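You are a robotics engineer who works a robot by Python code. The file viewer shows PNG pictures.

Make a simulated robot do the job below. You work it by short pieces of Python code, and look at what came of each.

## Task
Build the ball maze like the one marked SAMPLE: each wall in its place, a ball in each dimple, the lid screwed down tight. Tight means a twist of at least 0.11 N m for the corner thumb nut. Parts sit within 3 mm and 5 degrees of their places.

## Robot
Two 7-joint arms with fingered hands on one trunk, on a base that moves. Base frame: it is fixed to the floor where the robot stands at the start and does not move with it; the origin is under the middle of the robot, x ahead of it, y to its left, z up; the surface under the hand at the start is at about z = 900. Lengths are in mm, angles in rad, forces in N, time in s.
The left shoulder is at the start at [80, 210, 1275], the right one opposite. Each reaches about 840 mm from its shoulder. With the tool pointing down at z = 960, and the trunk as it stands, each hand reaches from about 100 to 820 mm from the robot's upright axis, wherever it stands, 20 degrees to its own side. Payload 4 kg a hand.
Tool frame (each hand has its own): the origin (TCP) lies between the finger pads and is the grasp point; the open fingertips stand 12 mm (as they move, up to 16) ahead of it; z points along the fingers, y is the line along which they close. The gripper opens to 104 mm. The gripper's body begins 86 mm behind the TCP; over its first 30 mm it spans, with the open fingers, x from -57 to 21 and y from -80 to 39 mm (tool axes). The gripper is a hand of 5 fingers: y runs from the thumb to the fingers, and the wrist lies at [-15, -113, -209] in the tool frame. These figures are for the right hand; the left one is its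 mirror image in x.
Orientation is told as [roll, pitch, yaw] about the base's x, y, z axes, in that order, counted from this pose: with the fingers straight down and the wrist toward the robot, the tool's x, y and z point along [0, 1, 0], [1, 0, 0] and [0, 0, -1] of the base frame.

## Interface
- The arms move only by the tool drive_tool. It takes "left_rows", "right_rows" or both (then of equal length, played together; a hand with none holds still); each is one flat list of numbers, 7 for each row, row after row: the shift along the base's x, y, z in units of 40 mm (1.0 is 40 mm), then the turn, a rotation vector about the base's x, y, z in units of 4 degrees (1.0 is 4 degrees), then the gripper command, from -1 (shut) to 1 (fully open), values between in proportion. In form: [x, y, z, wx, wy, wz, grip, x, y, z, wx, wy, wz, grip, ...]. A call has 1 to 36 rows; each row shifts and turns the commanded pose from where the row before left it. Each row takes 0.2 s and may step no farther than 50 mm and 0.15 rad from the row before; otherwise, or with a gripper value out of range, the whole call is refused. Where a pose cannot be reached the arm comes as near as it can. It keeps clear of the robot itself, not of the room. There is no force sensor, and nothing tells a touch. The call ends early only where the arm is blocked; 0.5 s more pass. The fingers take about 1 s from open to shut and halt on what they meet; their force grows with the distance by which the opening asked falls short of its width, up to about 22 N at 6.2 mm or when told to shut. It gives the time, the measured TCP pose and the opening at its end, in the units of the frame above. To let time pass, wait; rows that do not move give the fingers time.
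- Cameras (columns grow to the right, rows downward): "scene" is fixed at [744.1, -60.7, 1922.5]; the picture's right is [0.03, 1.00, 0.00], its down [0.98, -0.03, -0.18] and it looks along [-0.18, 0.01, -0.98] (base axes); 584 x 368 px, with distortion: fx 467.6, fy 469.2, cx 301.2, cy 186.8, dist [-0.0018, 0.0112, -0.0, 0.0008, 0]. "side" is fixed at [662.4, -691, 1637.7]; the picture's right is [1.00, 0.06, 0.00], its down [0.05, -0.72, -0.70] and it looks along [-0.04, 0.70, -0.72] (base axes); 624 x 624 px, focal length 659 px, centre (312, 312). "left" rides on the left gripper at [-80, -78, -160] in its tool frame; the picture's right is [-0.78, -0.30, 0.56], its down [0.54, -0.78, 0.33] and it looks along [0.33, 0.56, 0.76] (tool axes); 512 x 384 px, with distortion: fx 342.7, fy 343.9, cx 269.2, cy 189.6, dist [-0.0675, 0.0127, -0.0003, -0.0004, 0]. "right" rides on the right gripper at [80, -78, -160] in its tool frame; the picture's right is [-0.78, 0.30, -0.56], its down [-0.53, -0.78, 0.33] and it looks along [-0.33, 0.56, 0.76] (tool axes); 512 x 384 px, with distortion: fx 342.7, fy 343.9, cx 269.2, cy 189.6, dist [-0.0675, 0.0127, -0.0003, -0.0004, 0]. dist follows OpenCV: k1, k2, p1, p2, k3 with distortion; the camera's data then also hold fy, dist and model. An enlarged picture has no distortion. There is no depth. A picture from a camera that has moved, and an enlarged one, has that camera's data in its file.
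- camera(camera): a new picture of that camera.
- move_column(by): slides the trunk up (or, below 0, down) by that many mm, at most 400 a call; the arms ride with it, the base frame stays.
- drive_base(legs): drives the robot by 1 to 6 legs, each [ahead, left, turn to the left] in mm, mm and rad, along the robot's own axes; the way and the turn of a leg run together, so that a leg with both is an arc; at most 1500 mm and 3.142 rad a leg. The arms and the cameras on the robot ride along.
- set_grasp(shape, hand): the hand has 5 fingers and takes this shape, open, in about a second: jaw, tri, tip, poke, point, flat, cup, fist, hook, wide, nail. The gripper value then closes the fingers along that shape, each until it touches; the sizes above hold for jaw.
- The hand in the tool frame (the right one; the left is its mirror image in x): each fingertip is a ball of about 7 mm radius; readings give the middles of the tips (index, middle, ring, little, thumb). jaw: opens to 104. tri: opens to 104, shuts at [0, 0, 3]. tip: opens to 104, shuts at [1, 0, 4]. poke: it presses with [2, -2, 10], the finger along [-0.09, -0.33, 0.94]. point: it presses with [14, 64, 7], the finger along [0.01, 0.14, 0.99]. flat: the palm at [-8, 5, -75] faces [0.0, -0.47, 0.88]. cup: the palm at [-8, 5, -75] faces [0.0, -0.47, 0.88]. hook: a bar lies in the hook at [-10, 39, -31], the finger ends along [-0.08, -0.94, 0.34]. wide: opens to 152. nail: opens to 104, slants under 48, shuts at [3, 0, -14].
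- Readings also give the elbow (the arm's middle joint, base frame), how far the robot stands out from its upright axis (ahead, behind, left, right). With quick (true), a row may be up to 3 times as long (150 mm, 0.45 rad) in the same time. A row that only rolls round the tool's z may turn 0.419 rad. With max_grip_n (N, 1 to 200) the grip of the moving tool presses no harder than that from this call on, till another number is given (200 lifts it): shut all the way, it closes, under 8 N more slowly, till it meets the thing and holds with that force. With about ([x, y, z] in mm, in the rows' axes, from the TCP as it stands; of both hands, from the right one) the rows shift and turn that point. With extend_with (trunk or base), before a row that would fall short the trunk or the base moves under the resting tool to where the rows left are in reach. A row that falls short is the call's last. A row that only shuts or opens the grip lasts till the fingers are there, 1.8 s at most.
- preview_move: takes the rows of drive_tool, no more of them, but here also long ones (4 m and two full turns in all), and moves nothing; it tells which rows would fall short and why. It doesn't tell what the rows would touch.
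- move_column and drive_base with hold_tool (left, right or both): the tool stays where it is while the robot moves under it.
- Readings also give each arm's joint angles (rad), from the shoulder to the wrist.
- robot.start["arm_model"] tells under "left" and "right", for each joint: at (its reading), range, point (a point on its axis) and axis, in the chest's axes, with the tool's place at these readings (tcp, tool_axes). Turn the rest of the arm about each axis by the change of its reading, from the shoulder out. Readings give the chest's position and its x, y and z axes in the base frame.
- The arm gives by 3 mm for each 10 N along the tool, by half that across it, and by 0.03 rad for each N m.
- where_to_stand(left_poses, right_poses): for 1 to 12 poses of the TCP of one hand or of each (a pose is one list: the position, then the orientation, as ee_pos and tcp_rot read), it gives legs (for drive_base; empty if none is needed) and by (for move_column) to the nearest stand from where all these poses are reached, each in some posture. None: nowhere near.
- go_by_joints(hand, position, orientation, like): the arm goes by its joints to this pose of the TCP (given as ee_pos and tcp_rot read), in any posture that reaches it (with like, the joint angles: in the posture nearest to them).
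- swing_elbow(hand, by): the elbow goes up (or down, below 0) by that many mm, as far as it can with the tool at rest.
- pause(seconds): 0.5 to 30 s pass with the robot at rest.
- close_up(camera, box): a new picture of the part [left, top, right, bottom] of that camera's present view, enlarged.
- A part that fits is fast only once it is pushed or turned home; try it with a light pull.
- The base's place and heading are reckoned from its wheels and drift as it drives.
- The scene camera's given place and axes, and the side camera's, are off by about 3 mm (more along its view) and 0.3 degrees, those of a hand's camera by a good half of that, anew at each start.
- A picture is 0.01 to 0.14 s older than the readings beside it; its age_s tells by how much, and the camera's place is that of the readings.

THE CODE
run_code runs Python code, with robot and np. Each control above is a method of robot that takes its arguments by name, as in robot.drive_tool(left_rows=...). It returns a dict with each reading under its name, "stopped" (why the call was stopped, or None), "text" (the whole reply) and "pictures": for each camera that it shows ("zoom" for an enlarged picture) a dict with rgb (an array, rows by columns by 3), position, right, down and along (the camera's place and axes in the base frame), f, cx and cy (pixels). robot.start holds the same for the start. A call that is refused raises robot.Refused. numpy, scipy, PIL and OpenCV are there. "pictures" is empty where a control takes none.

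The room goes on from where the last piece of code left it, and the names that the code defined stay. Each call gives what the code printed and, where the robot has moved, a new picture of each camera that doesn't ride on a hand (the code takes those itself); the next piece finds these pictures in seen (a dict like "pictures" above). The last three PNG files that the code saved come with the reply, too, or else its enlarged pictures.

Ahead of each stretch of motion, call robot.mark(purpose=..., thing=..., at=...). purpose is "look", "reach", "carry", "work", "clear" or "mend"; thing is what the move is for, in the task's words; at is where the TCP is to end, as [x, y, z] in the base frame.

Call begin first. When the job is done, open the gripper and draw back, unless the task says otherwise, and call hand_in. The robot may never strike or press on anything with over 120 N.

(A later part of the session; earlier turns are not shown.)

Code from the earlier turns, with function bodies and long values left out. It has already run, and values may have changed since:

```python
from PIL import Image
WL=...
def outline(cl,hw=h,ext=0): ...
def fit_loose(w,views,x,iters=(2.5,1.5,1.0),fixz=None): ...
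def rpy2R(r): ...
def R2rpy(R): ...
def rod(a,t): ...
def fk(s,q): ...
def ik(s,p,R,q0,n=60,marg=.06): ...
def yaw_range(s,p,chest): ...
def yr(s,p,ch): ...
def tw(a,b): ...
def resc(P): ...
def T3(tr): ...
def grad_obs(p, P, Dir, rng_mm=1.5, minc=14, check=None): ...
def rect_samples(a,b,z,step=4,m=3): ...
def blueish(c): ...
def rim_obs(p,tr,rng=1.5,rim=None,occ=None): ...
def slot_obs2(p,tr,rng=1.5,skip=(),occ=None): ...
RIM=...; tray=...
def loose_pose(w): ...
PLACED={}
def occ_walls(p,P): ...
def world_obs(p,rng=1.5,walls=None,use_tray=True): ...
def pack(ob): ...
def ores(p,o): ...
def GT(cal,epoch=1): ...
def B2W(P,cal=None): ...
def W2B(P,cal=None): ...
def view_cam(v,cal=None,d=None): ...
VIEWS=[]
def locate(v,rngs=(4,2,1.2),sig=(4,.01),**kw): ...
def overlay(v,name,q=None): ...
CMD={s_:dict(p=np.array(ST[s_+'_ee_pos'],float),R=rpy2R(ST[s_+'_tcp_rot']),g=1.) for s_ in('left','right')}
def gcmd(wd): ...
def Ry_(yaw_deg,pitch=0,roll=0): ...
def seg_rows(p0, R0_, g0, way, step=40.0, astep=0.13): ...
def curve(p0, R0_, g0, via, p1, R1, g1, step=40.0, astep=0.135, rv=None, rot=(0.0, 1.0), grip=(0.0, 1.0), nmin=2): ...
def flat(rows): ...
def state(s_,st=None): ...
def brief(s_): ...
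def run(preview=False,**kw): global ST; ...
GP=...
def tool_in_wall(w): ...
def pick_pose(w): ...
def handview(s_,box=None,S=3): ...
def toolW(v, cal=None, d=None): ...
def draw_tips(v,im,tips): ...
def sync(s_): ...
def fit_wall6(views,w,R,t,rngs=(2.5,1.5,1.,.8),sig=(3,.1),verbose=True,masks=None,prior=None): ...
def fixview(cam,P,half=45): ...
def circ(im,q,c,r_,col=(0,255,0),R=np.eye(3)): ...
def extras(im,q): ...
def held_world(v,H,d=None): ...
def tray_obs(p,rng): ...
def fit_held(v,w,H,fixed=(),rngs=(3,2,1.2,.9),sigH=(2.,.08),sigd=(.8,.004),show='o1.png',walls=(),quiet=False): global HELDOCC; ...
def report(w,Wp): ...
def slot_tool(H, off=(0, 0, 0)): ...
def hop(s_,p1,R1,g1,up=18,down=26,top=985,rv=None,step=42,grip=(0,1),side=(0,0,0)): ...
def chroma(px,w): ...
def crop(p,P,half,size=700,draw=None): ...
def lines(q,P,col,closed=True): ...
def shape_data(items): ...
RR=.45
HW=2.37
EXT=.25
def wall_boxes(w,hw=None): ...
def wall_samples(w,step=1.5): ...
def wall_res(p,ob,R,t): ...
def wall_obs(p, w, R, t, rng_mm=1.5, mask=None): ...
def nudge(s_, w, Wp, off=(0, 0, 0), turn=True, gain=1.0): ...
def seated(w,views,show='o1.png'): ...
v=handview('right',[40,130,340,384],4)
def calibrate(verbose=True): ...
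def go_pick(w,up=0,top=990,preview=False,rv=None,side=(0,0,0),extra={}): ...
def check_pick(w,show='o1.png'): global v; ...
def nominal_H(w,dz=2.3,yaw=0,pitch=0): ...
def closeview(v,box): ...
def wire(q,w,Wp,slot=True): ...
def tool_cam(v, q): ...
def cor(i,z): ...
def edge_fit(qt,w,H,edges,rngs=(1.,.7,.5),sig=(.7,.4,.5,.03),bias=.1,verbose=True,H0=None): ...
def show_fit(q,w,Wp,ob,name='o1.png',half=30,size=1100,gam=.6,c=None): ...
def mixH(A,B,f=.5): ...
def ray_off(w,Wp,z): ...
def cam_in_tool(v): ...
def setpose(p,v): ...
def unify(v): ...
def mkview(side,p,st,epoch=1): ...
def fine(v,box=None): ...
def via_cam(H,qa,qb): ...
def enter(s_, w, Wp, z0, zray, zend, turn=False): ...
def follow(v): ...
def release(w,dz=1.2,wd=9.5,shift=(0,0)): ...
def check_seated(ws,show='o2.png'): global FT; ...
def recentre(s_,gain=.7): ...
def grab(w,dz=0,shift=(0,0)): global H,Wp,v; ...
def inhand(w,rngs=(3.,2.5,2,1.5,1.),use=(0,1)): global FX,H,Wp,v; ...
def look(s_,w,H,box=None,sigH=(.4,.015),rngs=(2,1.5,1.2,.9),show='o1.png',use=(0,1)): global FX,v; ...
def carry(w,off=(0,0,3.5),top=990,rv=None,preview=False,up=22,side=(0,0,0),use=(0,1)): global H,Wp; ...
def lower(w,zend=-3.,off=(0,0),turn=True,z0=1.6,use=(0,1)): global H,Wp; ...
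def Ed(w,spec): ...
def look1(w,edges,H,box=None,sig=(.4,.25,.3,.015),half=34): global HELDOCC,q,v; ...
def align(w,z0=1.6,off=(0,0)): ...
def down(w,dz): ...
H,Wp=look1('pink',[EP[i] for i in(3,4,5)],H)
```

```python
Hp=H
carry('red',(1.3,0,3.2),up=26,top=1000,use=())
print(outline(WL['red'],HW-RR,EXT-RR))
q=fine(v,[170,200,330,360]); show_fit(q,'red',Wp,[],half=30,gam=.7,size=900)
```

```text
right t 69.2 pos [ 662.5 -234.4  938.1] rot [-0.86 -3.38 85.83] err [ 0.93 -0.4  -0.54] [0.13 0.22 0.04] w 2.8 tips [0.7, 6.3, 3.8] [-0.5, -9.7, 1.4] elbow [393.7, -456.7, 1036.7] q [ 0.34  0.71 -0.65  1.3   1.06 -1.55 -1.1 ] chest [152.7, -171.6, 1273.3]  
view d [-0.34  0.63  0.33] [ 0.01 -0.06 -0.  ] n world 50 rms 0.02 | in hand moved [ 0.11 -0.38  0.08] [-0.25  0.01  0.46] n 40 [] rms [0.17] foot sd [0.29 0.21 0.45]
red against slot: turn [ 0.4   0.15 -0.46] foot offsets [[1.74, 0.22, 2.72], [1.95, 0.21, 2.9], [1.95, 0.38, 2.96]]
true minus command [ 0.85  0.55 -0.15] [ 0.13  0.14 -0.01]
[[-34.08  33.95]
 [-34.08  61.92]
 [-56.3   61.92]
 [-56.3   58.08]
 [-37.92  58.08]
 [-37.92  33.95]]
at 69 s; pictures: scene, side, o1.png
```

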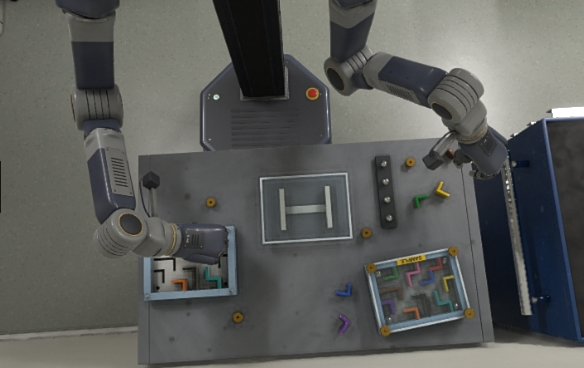

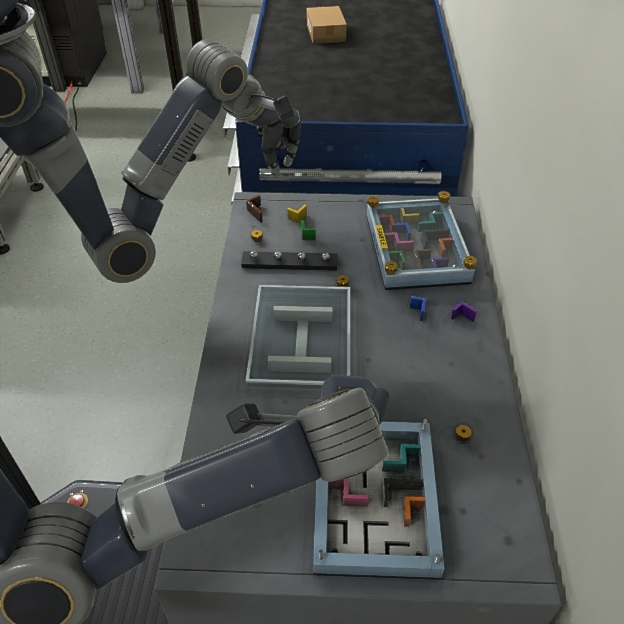

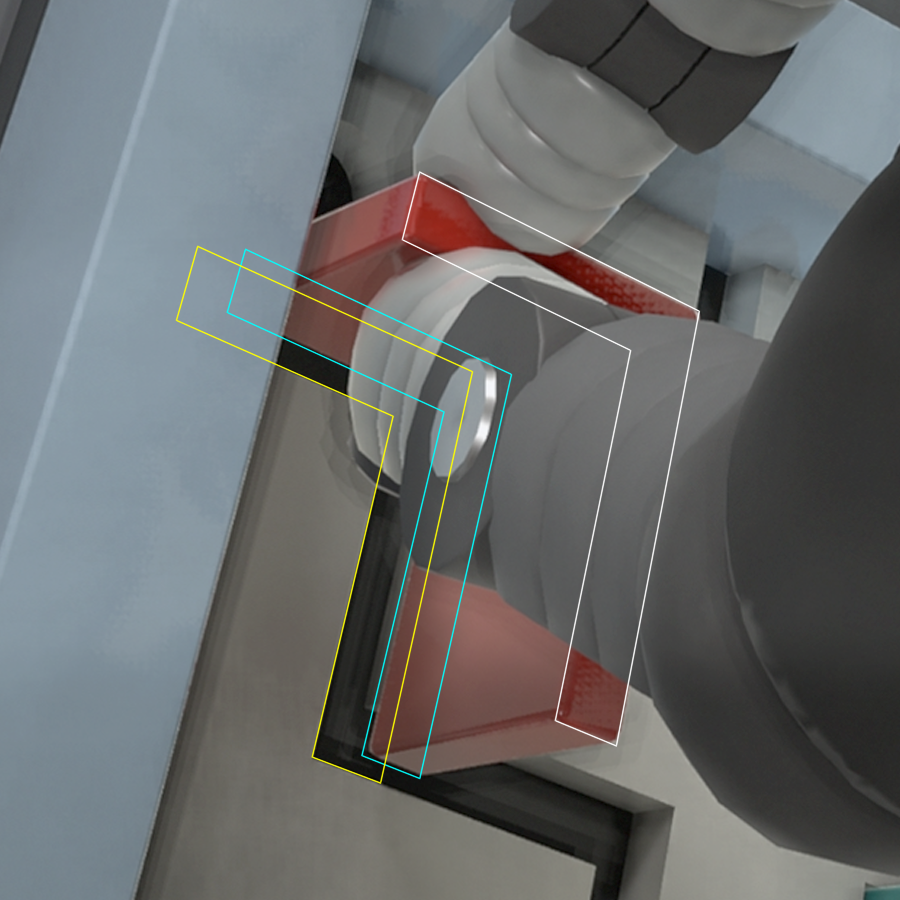

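```python
ER=Ed('red',[('b',3,4,.32,.54),('b',4,5,.5,.95),('b',5,0,.2,.8),('v',0,0,.1,.9),('v',2,0,.48,.95),('t',2,1,.66,.9),('t',1,0,.9,.96)])
qn=tool_cam(v,q)
for sg in((3,3,3,.06),(.5,.3,.4,.02)):
    Hn,ob=edge_fit(qn,'red',Hp,ER,sig=sg,bias=0.,H0=H); Wn=held_world(v,Hn); report('red',Wn); print(-Hn[0].T@Hn[1]-[*GP['red'][1],0])
H,Wp=Hn,Wn
align('red',1.4); H,Wp=look1('red',ER,H,half=30)
```

```text
in hand moved [ 0.63 -0.65 -0.54] [-0.31 -0.05 -0.35] n 52 rms 0.04 sd [0.33 0.26 0.4 ]
red against slot: turn [0.44 0.04 0.35] foot offsets [[1.6, 0.13, 3.32], [1.44, 0.13, 3.52], [1.44, 0.01, 3.53]]
[ 0.45  1.4  21.75]
in hand moved [ 0.21 -0.31 -0.03] [0.21 0.02 0.29] n 52 rms 0.06 sd [0.2  0.14 0.25]
red against slot: turn [-0.06  0.2  -0.3 ] foot offsets [[1.71, 0.17, 3.04], [1.85, 0.17, 3.02], [1.85, 0.28, 3.09]]
[-0.04  1.04 22.23]
right t 69.8 pos [ 659.  -235.2  936.7] rot [-1.32 -3.38 86.34] err [-0.65 -0.89 -0.29] [ 0.03 -0.04  0.23] w 2.8 tips [2.0, 6.0, 4.3] [1.2, -9.0, 2.2] elbow [395.9, -456.4, 1035.2] q [ 0.35  0.7  -0.65  1.31  1.06 -1.55 -1.11] chest [152.6, -171.6, 1273.3]  
right d [ 0.1   0.65 -0.12] [ 0.01 -0.03 -0.01] sd 0.05 {'tray': 43} out 1
in hand moved [0.63 0.2  0.08] [-0.01  0.34 -0.19] n 51 rms 0.09 sd [0.18 0.12 0.22]
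red against slot: turn [-0.05  0.04  0.41] foot offsets [[-0.51, -0.01, 1.73], [-0.69, -0.01, 1.71], [-0.69, -0.15, 1.72]]
true minus command [0.75 0.22 0.24] [ 0.05 -0.15  0.19]
at 70 s; pictures: scene, side, o1.png
```

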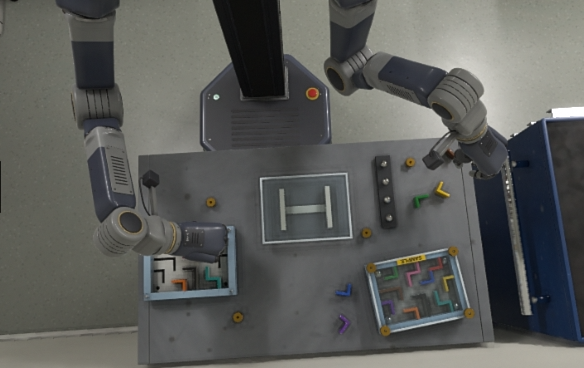

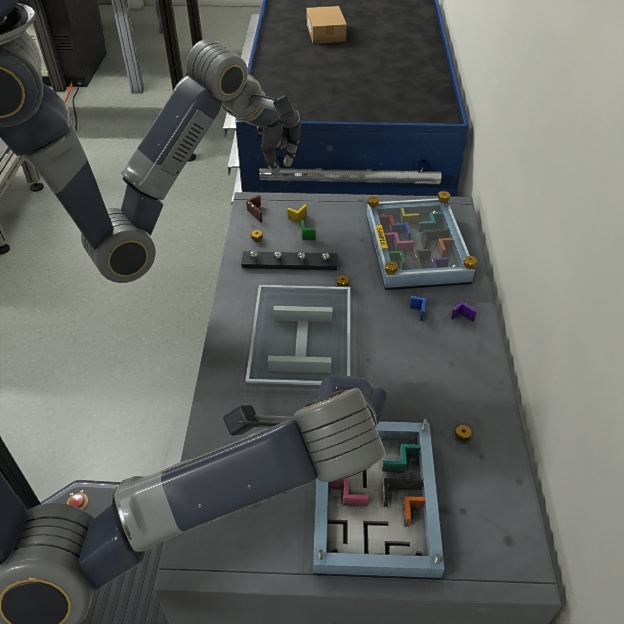

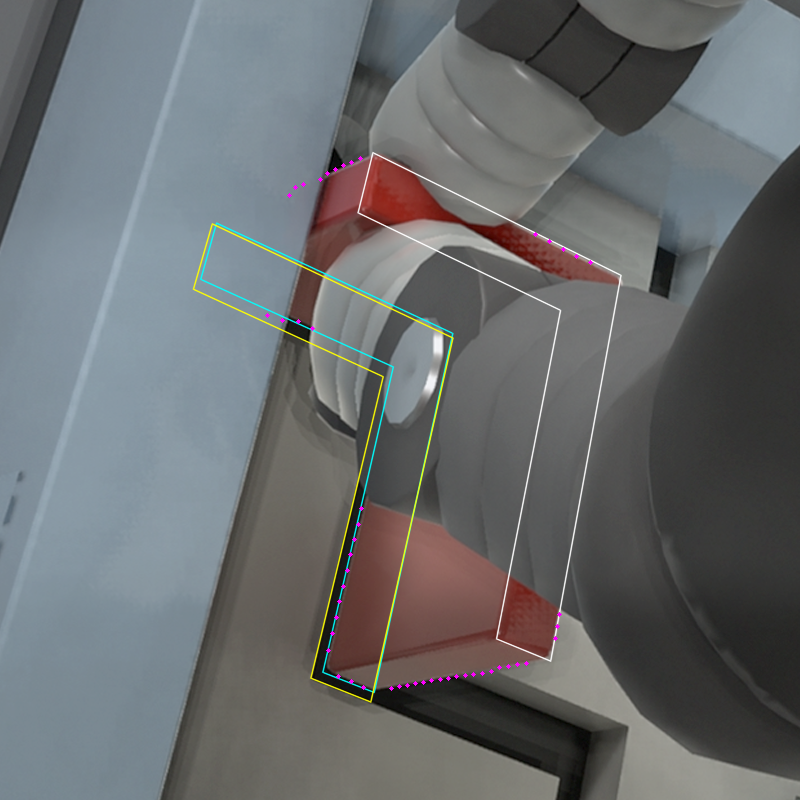

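```python
p0,R=nudge('right','red',Wp,(-.05,0,1.2),turn=False); p2=p0-[0,0,4.4]; VIEWS.append(v); v['used']=True
robot.mark(purpose='carry',thing='red wall',at=p2.round(1).tolist())
run(right=[(p0,R,-1,1),(p2,R,-1,3),(p2,R,-1,1)])
H,Wp=look1('red',[ER[i] for i in(3,5,6)],H,half=30)
```

```text
right t 70.9 pos [ 661.4 -233.   932.1] rot [-1.32 -3.38 86.34] err [1.17 1.24 0.03] [ 0.03 -0.04  0.23] w 2.8 tips [2.0, 6.0, 4.3] [1.2, -9.0, 2.2] elbow [393.1, -457.6, 1035.1] q [ 0.34  0.7  -0.65  1.3   1.06 -1.54 -1.12] chest [152.6, -171.8, 1273.3]  
right d [-0.07 -0.6   0.25] [-0.01 -0.08 -0.  ] sd 0.05 {'tray': 39} out 0
in hand moved [-0.23 -0.09  0.06] [ 1.11 -0.22 -0.35] n 25 rms 0.04 sd [0.25 0.14 0.26]
red against slot: turn [-1.18  0.01  0.71] foot offsets [[0.42, 0.45, -2.87], [0.1, 0.44, -3.41], [0.1, 0.19, -3.4]]
true minus command [0.71 1.03 0.07] [ 0.05 -0.04  0.18]
at 71 s; pictures: scene, side, o1.png
```

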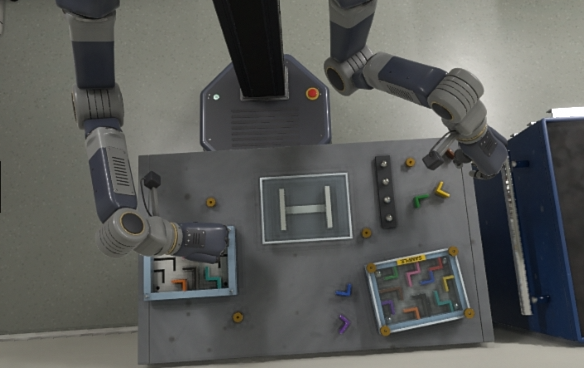

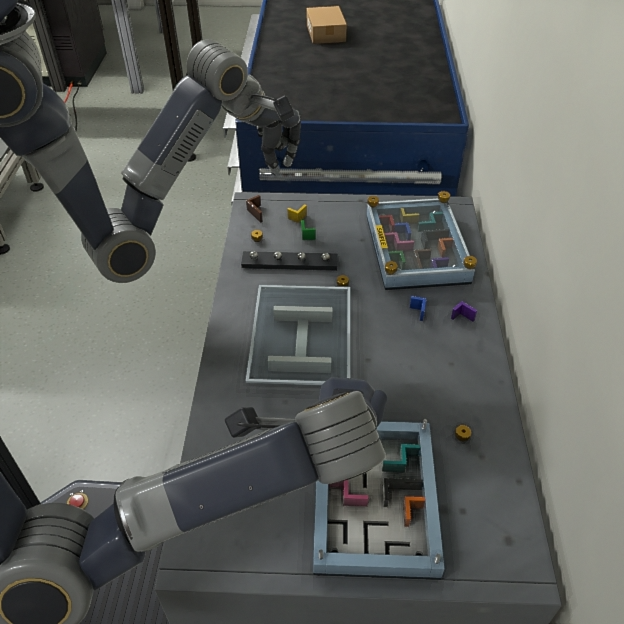

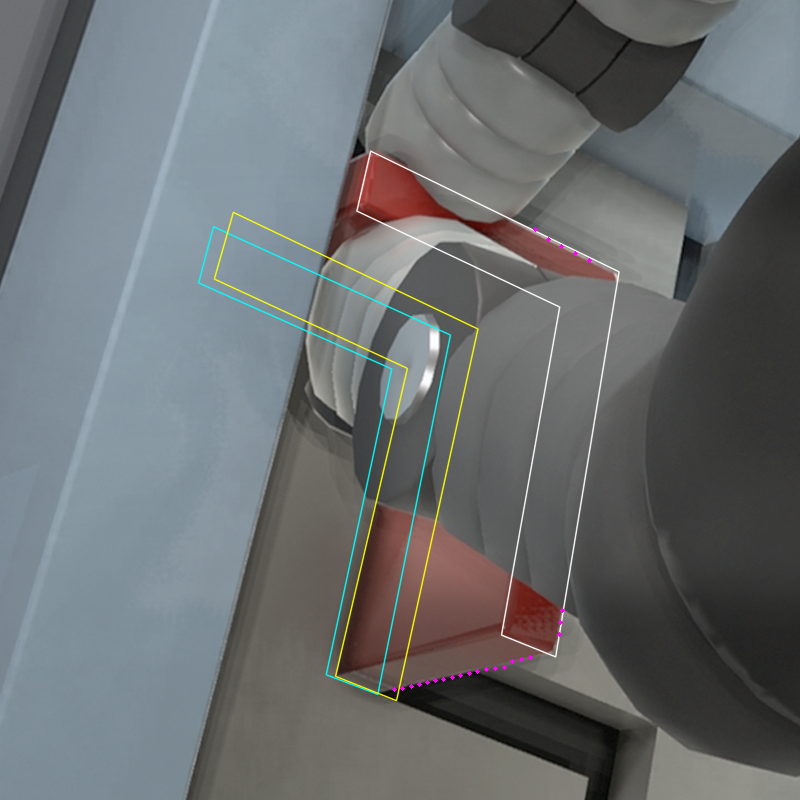

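```python
release('red',.5); recentre('right'); calibrate()
c=CMD['right']; pr_=np.array([510,-500,1010.]); Rr_=Ry_(20)
wayR=curve(c['p'],c['R'],c['g'],[c['p']+[-20,-20,55]],pr_,Rr_,gcmd(20),step=45)
sync('left'); CMD['left']['p']=CMD['left']['p']+[0,-.5,0]
p,R=pick_pose('yellow'); c=CMD['left']
wayL=curve(c['p'],c['R'],c['g'],[p+[0,0,55]],p+[0,0,24],R,gcmd(17),step=25)+[(p+[0,0,10],R,gcmd(17),1),(p,R,gcmd(17),1),(p,R,gcmd(17),1)]
run(right=wayR,left=wayL,preview=True)
robot.mark(purpose='reach',thing='yellow wall',at=p.round(1).tolist())
run(right=wayR,left=wayL)
check_pick('yellow'); follow(v); check_seated(['red'])
```

```text
right t 72.8 pos [ 660.7 -232.4  959.1] rot [-1.32 -3.38 86.34] err [ 0.47  1.84 -0.47] [ 0.03 -0.04  0.23] w 10.2 tips [1.0, 11.3, 4.3] [0.5, -11.1, 3.0] elbow [406.2, -456.2, 1041.5] q [ 0.34  0.73 -0.64  1.34  1.07 -1.59 -1.06] chest [152.6, -171.6, 1273.3]  
G [ 2.    0.07 -1.05] [-0.04 -0.05 -0.02] L [-0.13  1.48  0.39] [ 0.01  0.03 -0.02] R [ 1.01 -1.13  2.23] [-0.06  0.11  0.03] chi 22.7
view d [[0.3, -0.2, -0.6], [0.7, 0.3, -0.4], [0.3, 0.1, 0.1], [-0.3, 0.3, 0.2], [0.0, 0.3, -0.1]]
10 rows: every row is in reach
left fingertips at the last pose, as now bent (base frame): [[571.0, 263.0, 919.0], [553.0, 251.0, 970.0], [538.0, 256.0, 978.0], [527.0, 259.0, 985.0], [555.0, 235.0, 920.0]]
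right fingertips at the last pose, as now bent (base frame): [[519.0, -496.0, 1005.0], [509.0, -511.0, 1057.0], [511.0, -527.0, 1065.0], [514.0, -537.0, 1071.0], [498.0, -505.0, 1006.0]]
left t 75.4 pos [562.5 248.6 924.3] rot [ 0.29  0.29 60.5 ] err [-1.01 -2.36 -0.03] [-0.14  0.34  0.  ] w 14.5 tips [-1.1, 14.6, 3.7] [0.5, -16.8, 3.2] elbow [264.1, 41.5, 977.2] q [ 0.23  0.18  0.22  1.87 -0.38 -1.5   0.51] chest [150.5, -173.3, 1274.2]  
right t 75.4 pos [ 509.6 -500.3 1009.8] rot [ 0.11  0.   19.94] err [-0.4 -0.3 -0.2] [ 0.11  0.04 -0.06] w 21.8 tips [0.4, 17.1, 3.9] [0.1, -17.9, 2.4] elbow [258.4, -446.5, 983.1] q [ 1.07  0.29 -0.34  2.14  0.72 -1.95 -0.65] chest [150.5, -173.3, 1274.2]  
left d [-0.24  0.35 -0.01] [0.01 0.   0.01] sd 0.10 {'yellow': 75} out 1
TCP off its aim, tool axes [-0.22 -2.87  0.42]
true minus command [-1.22 -2.61 -0.42] [-0.17  0.29 -0.  ]
red against slot: turn [-0.6   2.01  0.38] foot offsets [[-0.5, -0.05, -4.04], [-0.68, -0.05, -4.31], [-0.67, -0.18, -3.59]]
  top over rim [0.51 0.24 0.96] [46, 32]
at 75 s; pictures: scene, side, o1.png, o2.png
```

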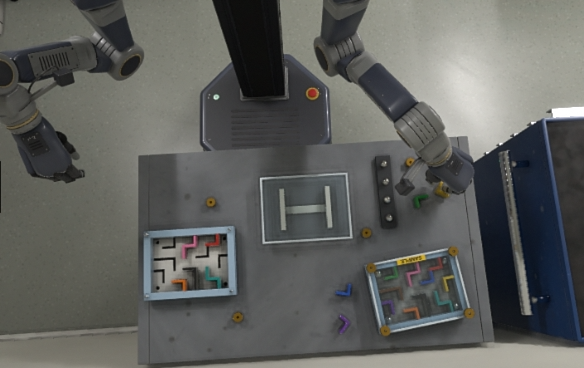

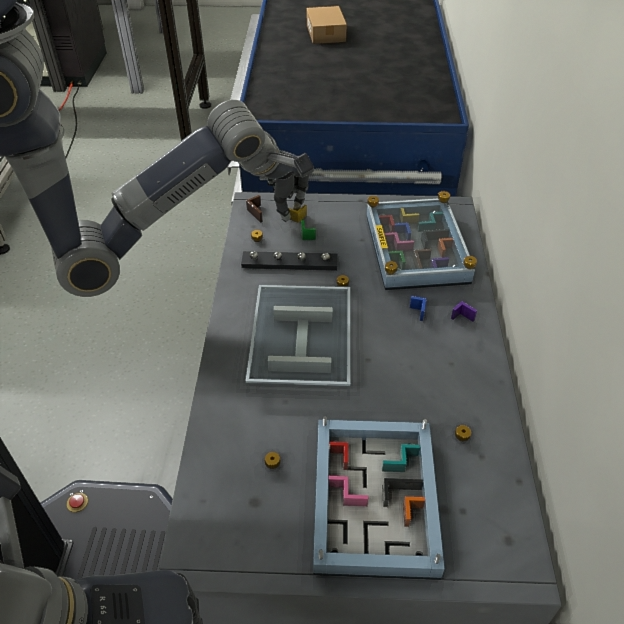

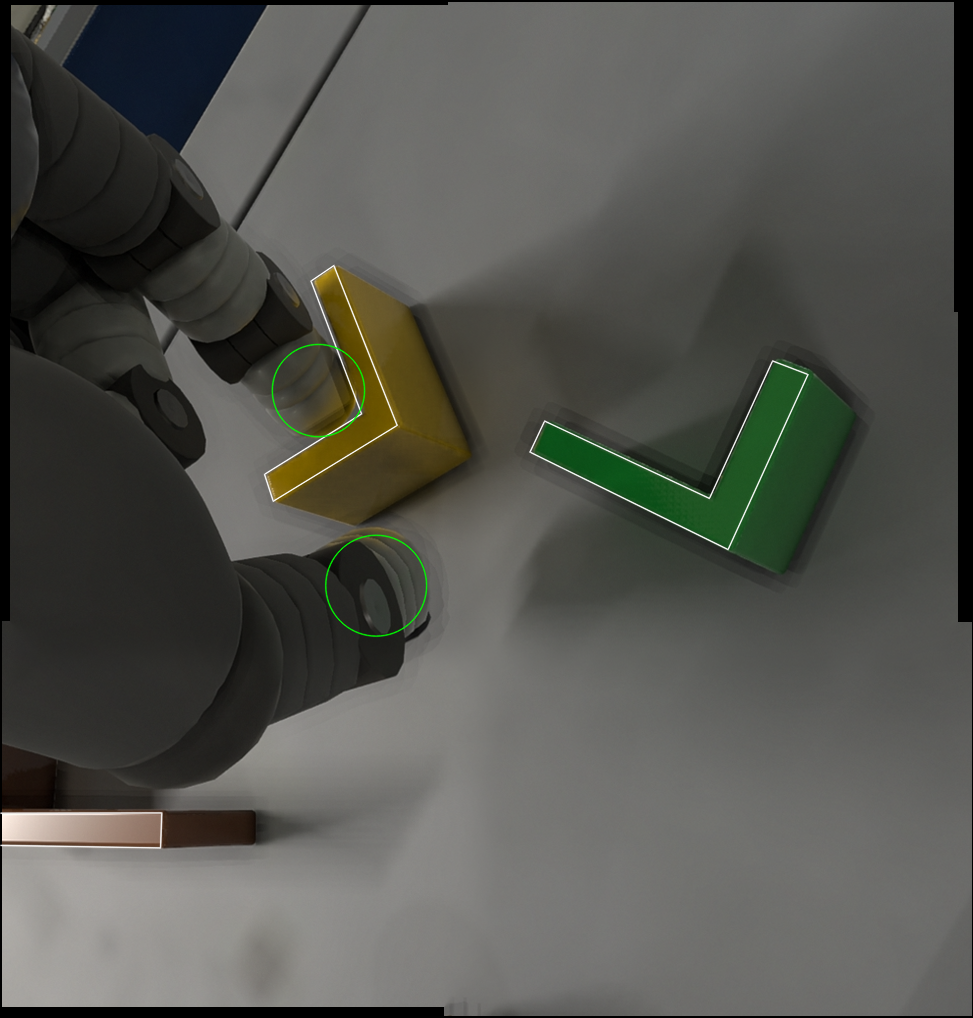

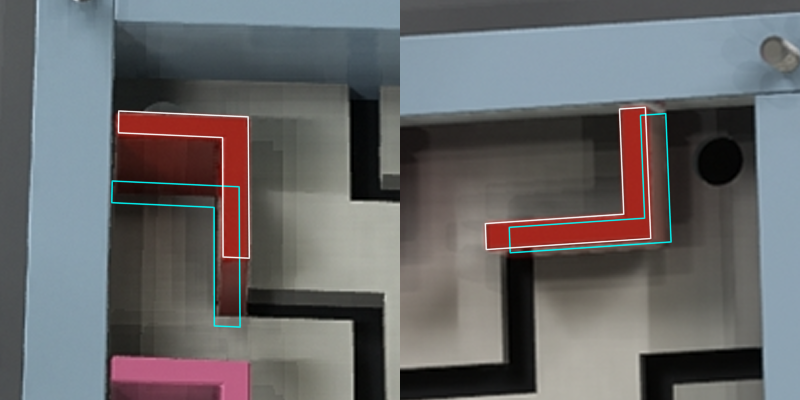

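```python
grab('yellow',dz=.2,shift=(.3,3.2))
carry('yellow',(0,-1.3,3.2),up=26,top=1000,preview=True);
```

```text
left t 77.0 pos [563.9 251.4 923.5] rot [ 0.29  0.17 60.5 ] err [-0.07 -0.67 -0.72] [0.07 0.08 0.  ] w 0.9 tips [-1.4, 5.8, 3.8] [-0.3, -7.8, 3.2] elbow [268.9, 41.1, 978.9] q [ 0.24  0.19  0.22  1.87 -0.38 -1.5   0.51] chest [150.4, -173.4, 1274.2]  
view d [-0.15  0.01  0.22] [ 0.    0.02 -0.01] n world 0 rms 0.00 | in hand moved [-0.12 -0.04  0.42] [-0.32 -0.77  1.19] n 64 [65, 71] rms [0.07 0.13 0.14] foot sd [0.18 0.3  0.4 ]
TCP in wall [ 0.16  0.1  21.28] wall turned in hand [ 2.37 -1.31  6.5 ]
view d [0. 0. 0.] [ 0.  0. -0.] n world 0 rms 0.00 | in hand moved [0.28 0.32 0.69] [-0.07 -0.19  0.06] n 64 [] rms [0.04] foot sd [0.81 0.92 1.05]
hand only: TCP in wall [-0.15 -0.25 21.95]
[ 1.22 -2.4   7.98]
19 rows: every row is in reach
left fingertips at the last pose, as now bent (base frame): [[704.0, -224.0, 933.0], [689.0, -217.0, 991.0], [684.0, -202.0, 998.0], [681.0, -191.0, 1004.0], [689.0, -225.0, 933.0]]
at 77 s; pictures: scene, side, o1.png
```

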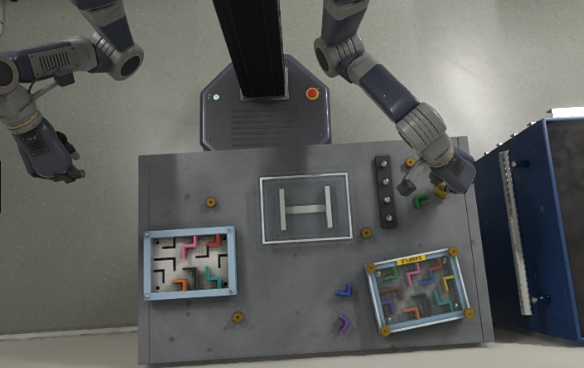

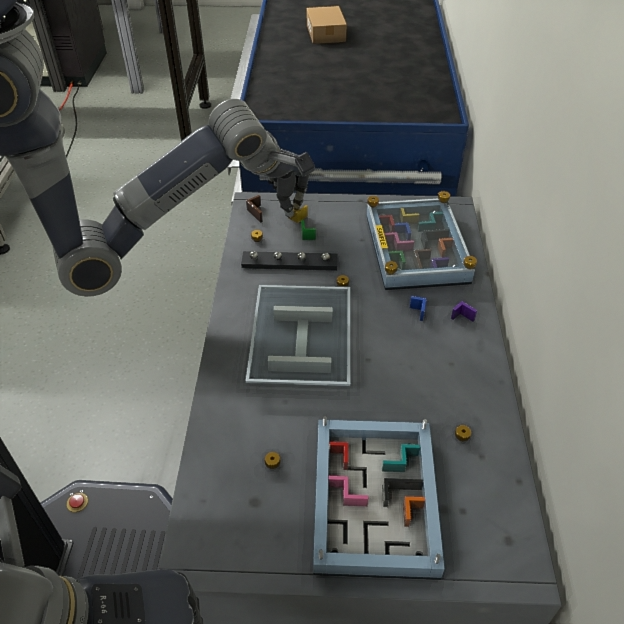

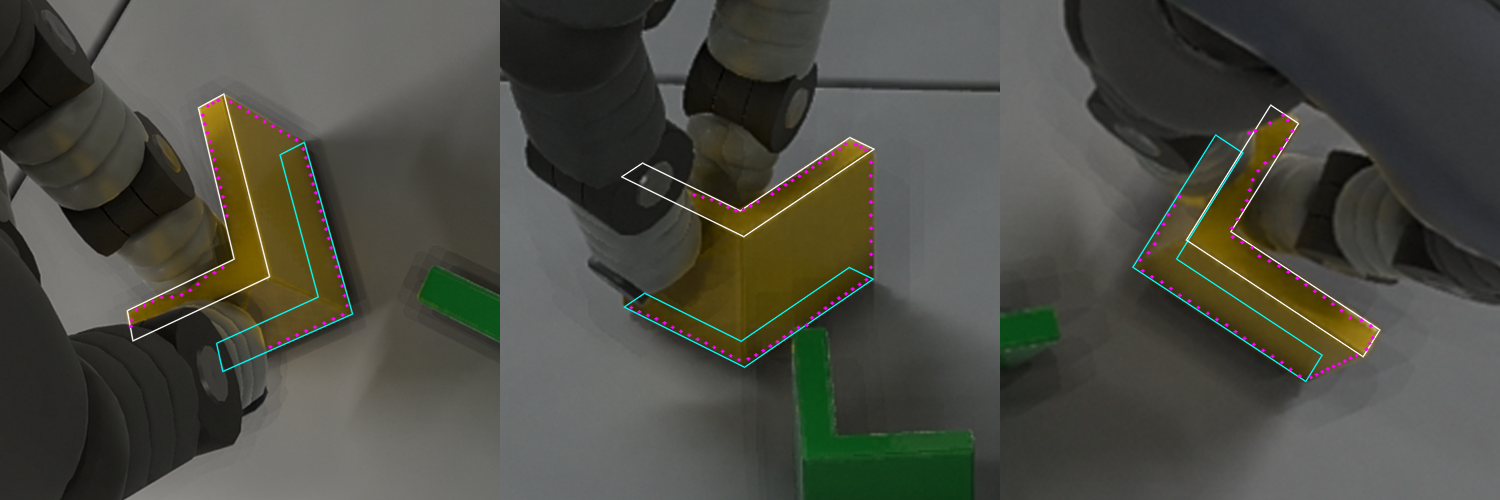

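```python
carry('yellow',(0,-1.5,3.8),up=26,top=1000)
```

```text
left t 81.5 pos [ 697.1 -223.2  937.5] rot [ 1.32 -2.35  7.91] err [ 0.92  1.26 -0.76] [ 0.09  0.06 -0.07] w 0.9 tips [-1.4, 5.8, 3.8] [-0.3, -7.8, 3.2] elbow [374.4, -38.1, 1024.6] q [-0.5   0.64 -0.25  1.29 -0.38 -1.47  0.82] chest [150.7, -174.2, 1275.2]  
view d [-0.09 -0.18  0.25] [-0.05  0.1  -0.01] n world 88 rms 0.05 | in hand moved [-0.13  0.12  0.55] [ 0.3   0.14 -1.38] n 68 [68, 0] rms [0.06 0.19 0.  ] foot sd [0.12 0.14 0.23]
yellow against slot: turn [0.11 0.44 1.26] foot offsets [[1.09, -1.1, 3.34], [1.55, -1.09, 3.29], [1.54, -0.51, 3.09]]
true minus command [1.28 0.51 0.06] [ 0.06  0.16 -0.13]
at 82 s; pictures: scene, side, o1.png
```

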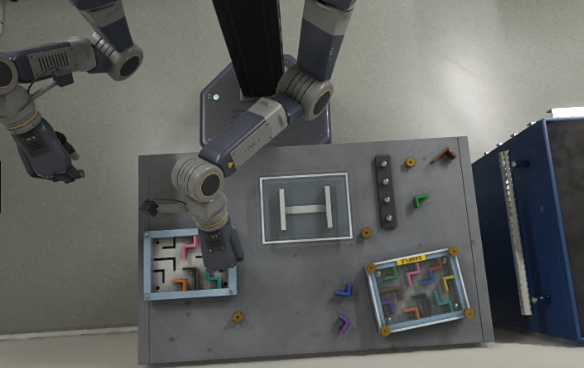

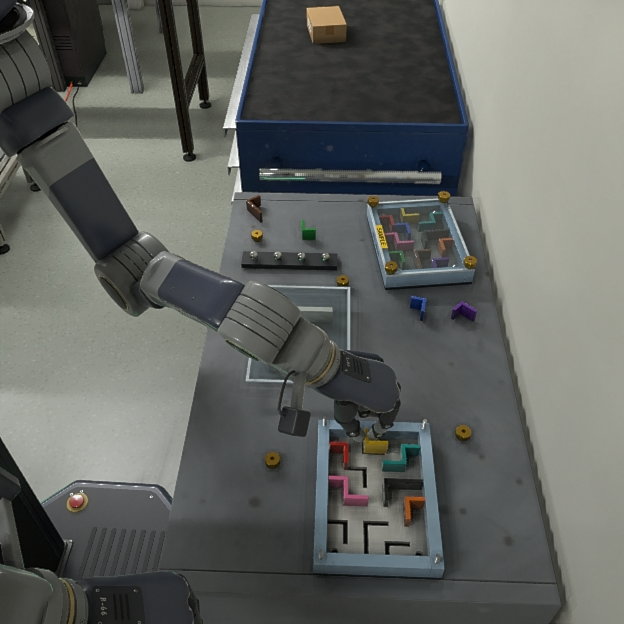

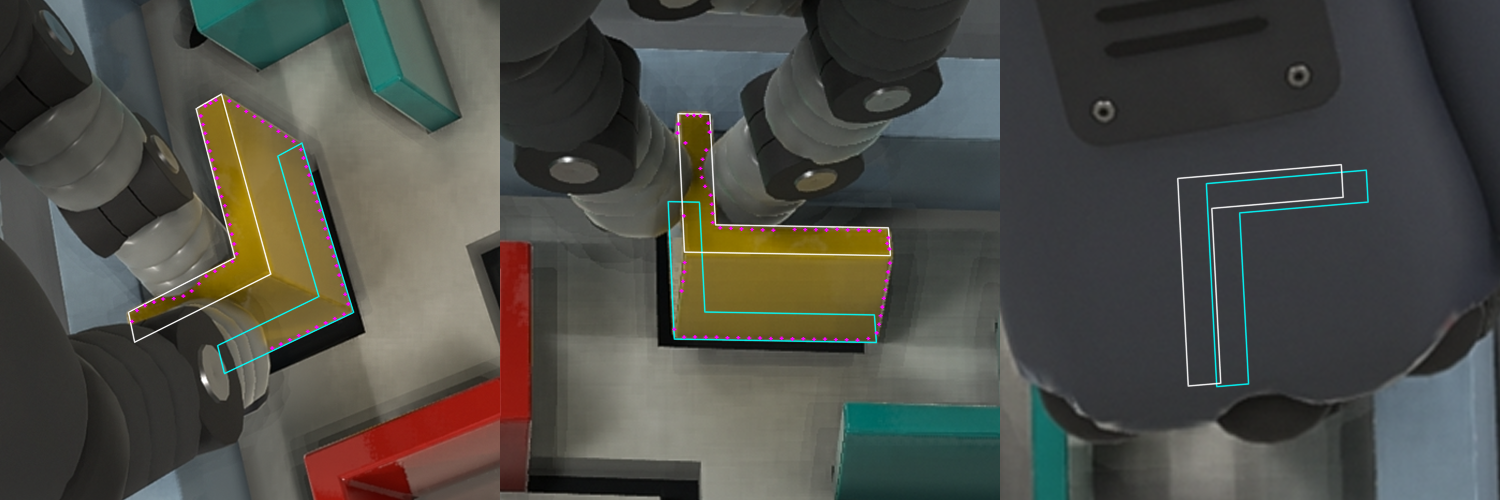

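```python
lower('yellow',zend=-3.3,use=(0,))
```

```text
left t 83.0 pos [ 695.2 -221.5  931. ] rot [ 1.15 -3.04  6.65] err [ 0.51  1.86 -0.65] [ 0.11 -0.2  -0.07] w 0.9 tips [-1.4, 5.8, 3.8] [-0.3, -7.8, 3.2] elbow [368.4, -29.9, 1013.9] q [-0.49  0.61 -0.26  1.32 -0.38 -1.44  0.81] chest [150.7, -174.2, 1275.2]  
view d [-0.44 -0.44  0.64] [-0.16  0.07 -0.06] n world 68 rms 0.03 | in hand moved [0.17 0.2  0.21] [-0.58  0.41  0.25] n 40 [47] rms [0.08 0.16] foot sd [0.22 0.25 0.28]
yellow against slot: turn [ 0.3  -0.83 -0.3 ] foot offsets [[-0.09, 0.54, -2.96], [-0.2, 0.54, -3.07], [-0.2, 0.4, -2.69]]
true minus command [0.65 0.77 0.54] [-0.1  -0.13 -0.2 ]
at 83 s; pictures: scene, side, o1.png
```

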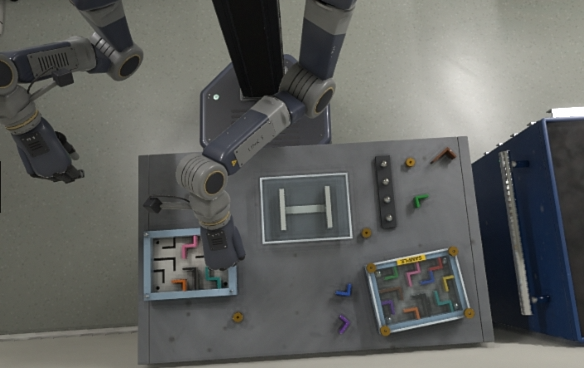

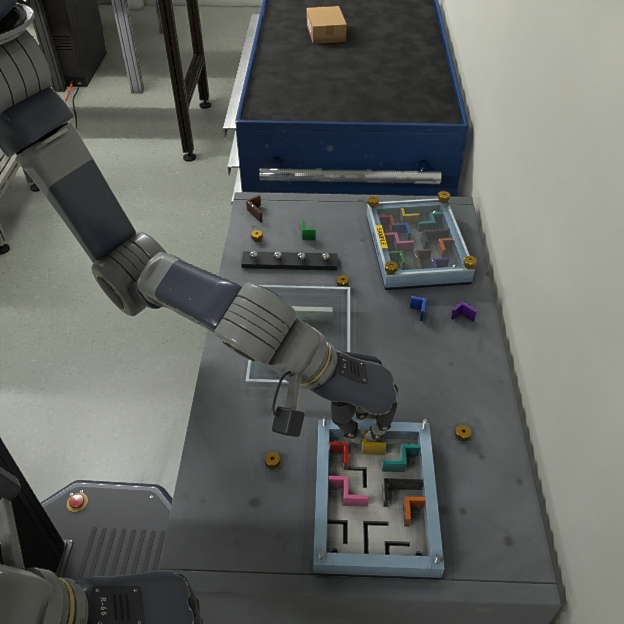

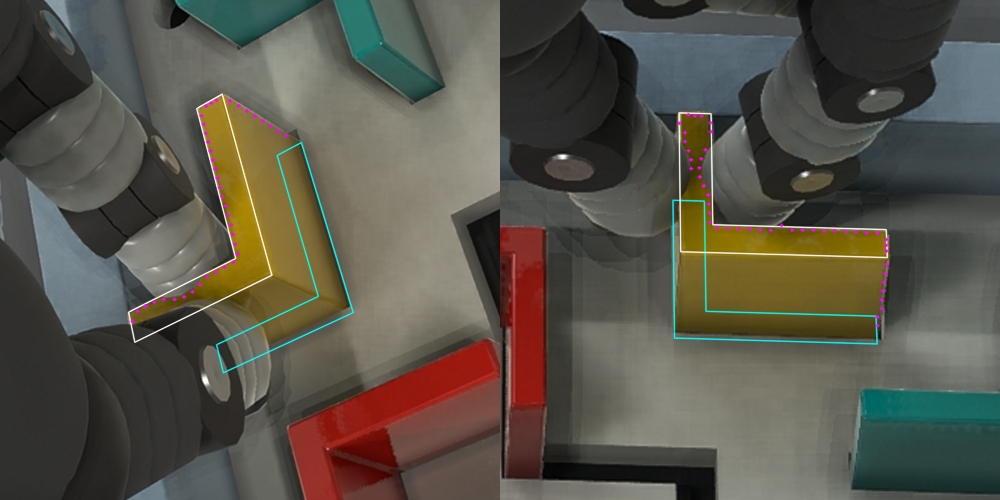

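```python
release('yellow',1.0); recentre('left'); calibrate()
go_pick('blue',top=990); check_pick('blue'); follow(v); check_seated(['yellow'])
```

```text
left t 85.0 pos [ 695.  -223.9  958.9] rot [ 0.92 -2.92  6.42] err [ 0.31 -0.54  0.25] [-0.13 -0.12 -0.32] w 9.4 tips [-1.1, 11.4, 4.5] [0.4, -11.7, 3.3] elbow [375.6, -36.9, 1024.9] q [-0.5   0.65 -0.25  1.35 -0.37 -1.51  0.78] chest [150.7, -174.2, 1275.2]  
G [ 2.01  0.07 -1.  ] [-0.05 -0.04 -0.03] L [-0.12  1.36  0.25] [ 0.03  0.03 -0.02] R [ 0.99 -1.09  2.26] [-0.07  0.12  0.03] chi 23.5
view d [[0.7, 0.3, -0.4], [0.3, 0.1, 0.1], [-0.3, 0.3, 0.2], [0.0, 0.3, -0.1], [-0.1, -0.1, 0.1]]
left t 88.0 pos [782.6  25.7 923.3] rot [ 0.    0.06 -8.42] err [-1.57 -0.21 -0.71] [-0.04  0.02  0.21] w 16.1 tips [-0.1, 14.7, 3.6] [-0.3, -15.8, 2.3] elbow [391.6, 47.9, 1023.6] q [ 0.07  0.64 -0.04  1.24  0.14 -1.24 -0.18] chest [151.8, -172.8, 1274.2]  
left d [ 0.14  0.27 -1.37] [-0.01 -0.02  0.02] sd 0.06 {'blue': 47} out 3
TCP off its aim, tool axes [-0.45 -0.08  1.57]
true minus command [-0.15 -0.44 -1.57] [-0.03  0.01  0.25]
yellow against slot: turn [ 5.66 -0.87  0.23] foot offsets [[-0.05, 2.09, -2.21], [0.04, 2.19, -4.23], [0.04, 2.28, -3.83]]
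  top over rim [2.25 0.23 0.63] [51, 40]
at 88 s; pictures: scene, side, o1.png, o2.png
```

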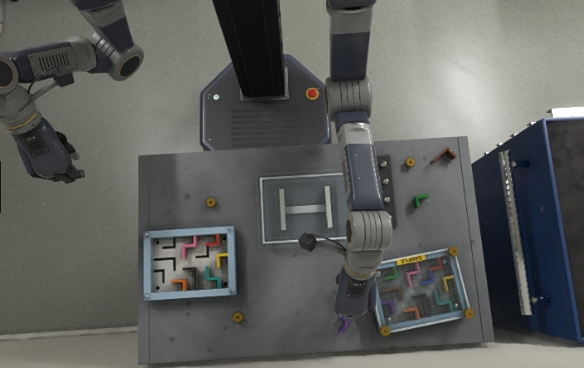

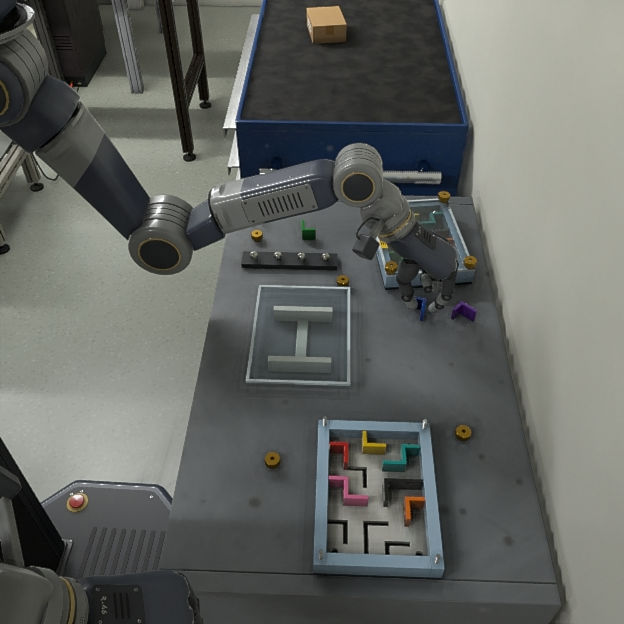

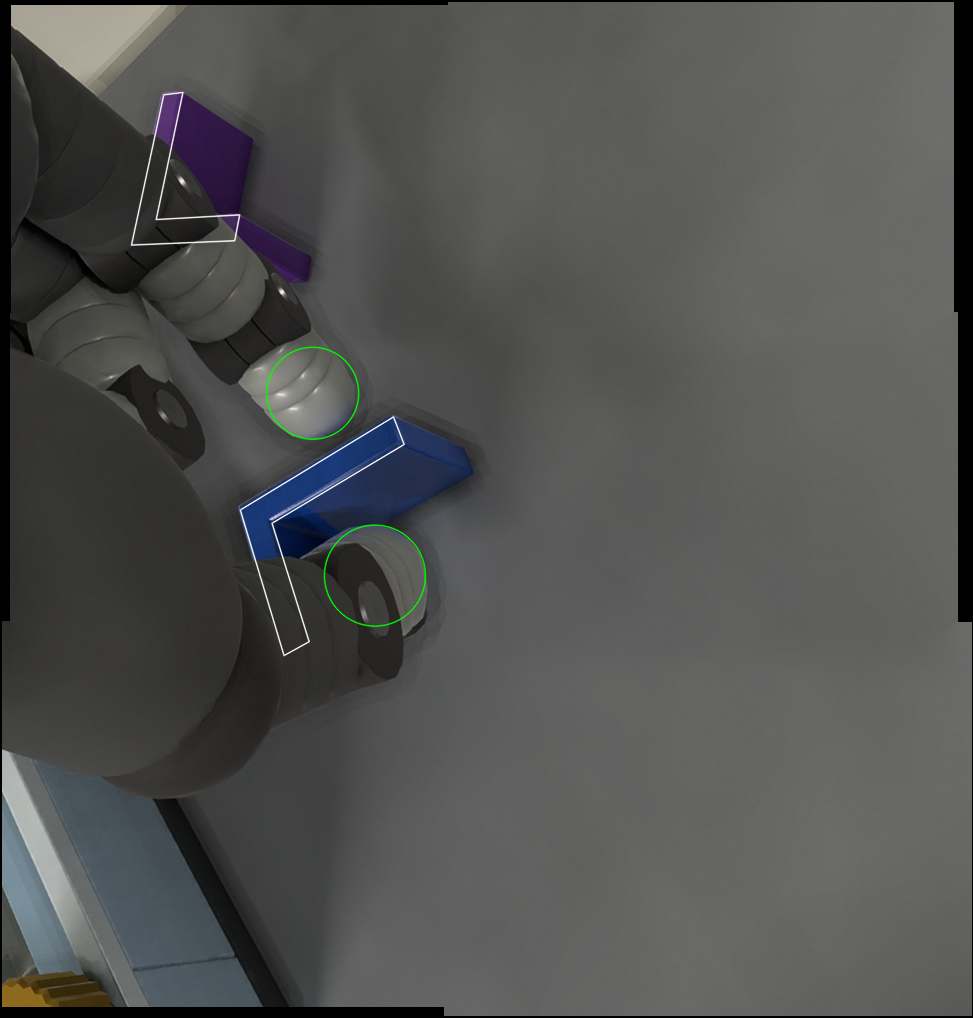

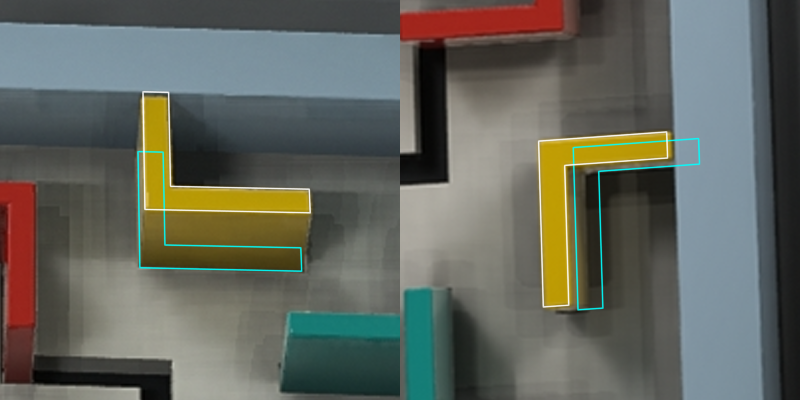

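```python
def show_tray(name='o2.png',ws=None):
    Rt,tt=T3(tray); ims=[]
    for p_ in FT:
        q_=crop(p_,tt+[0,0,12],92,950)
        for w in (ws or PLACED):
            o=outline(WL[w],HW,EXT); lines(q_,np.c_[o,np.full(len(o),RIM[4])]@Rt.T+tt,(255,255,255))
        ims.append(q_['rgb'])
    Image.fromarray(np.hstack(ims)).save(name)
show_tray()
grab('blue',dz=.9,shift=(.4,.5))
```

```text
left t 89.9 pos [783.5  25.7 925. ] rot [ 0.    0.06 -8.42] err [-1.12 -0.23  1.19] [-0.02  0.01  0.03] w 3.3 tips [-1.6, 6.1, 3.9] [-1.0, -7.8, 2.0] elbow [391.6, 47.9, 1023.6] q [ 0.07  0.64 -0.04  1.24  0.14 -1.25 -0.18] chest [151.8, -172.8, 1274.2]  
view d [-0.43  0.14 -0.08] [-0.    0.01  0.  ] n world 0 rms 0.00 | in hand moved [-0.84 -0.93  1.22] [ 1.69 -0.96  3.4 ] n 54 [50, 5] rms [0.05 0.22 0.06] foot sd [0.2  0.27 0.4 ]
TCP in wall [ 0.79  0.77 21.72] wall turned in hand [ 4.65 -1.33  8.98]
view d [0. 0. 0.] [-0. -0.  0.] n world 0 rms 0.00 | in hand moved [0.09 0.11 0.23] [ 0.02  0.11 -0.01] n 54 [] rms [0.05] foot sd [0.87 0.86 1.02]
hand only: TCP in wall [ 0.68  0.66 21.94]
at 90 s; pictures: scene, side, o2.png, o1.png
```

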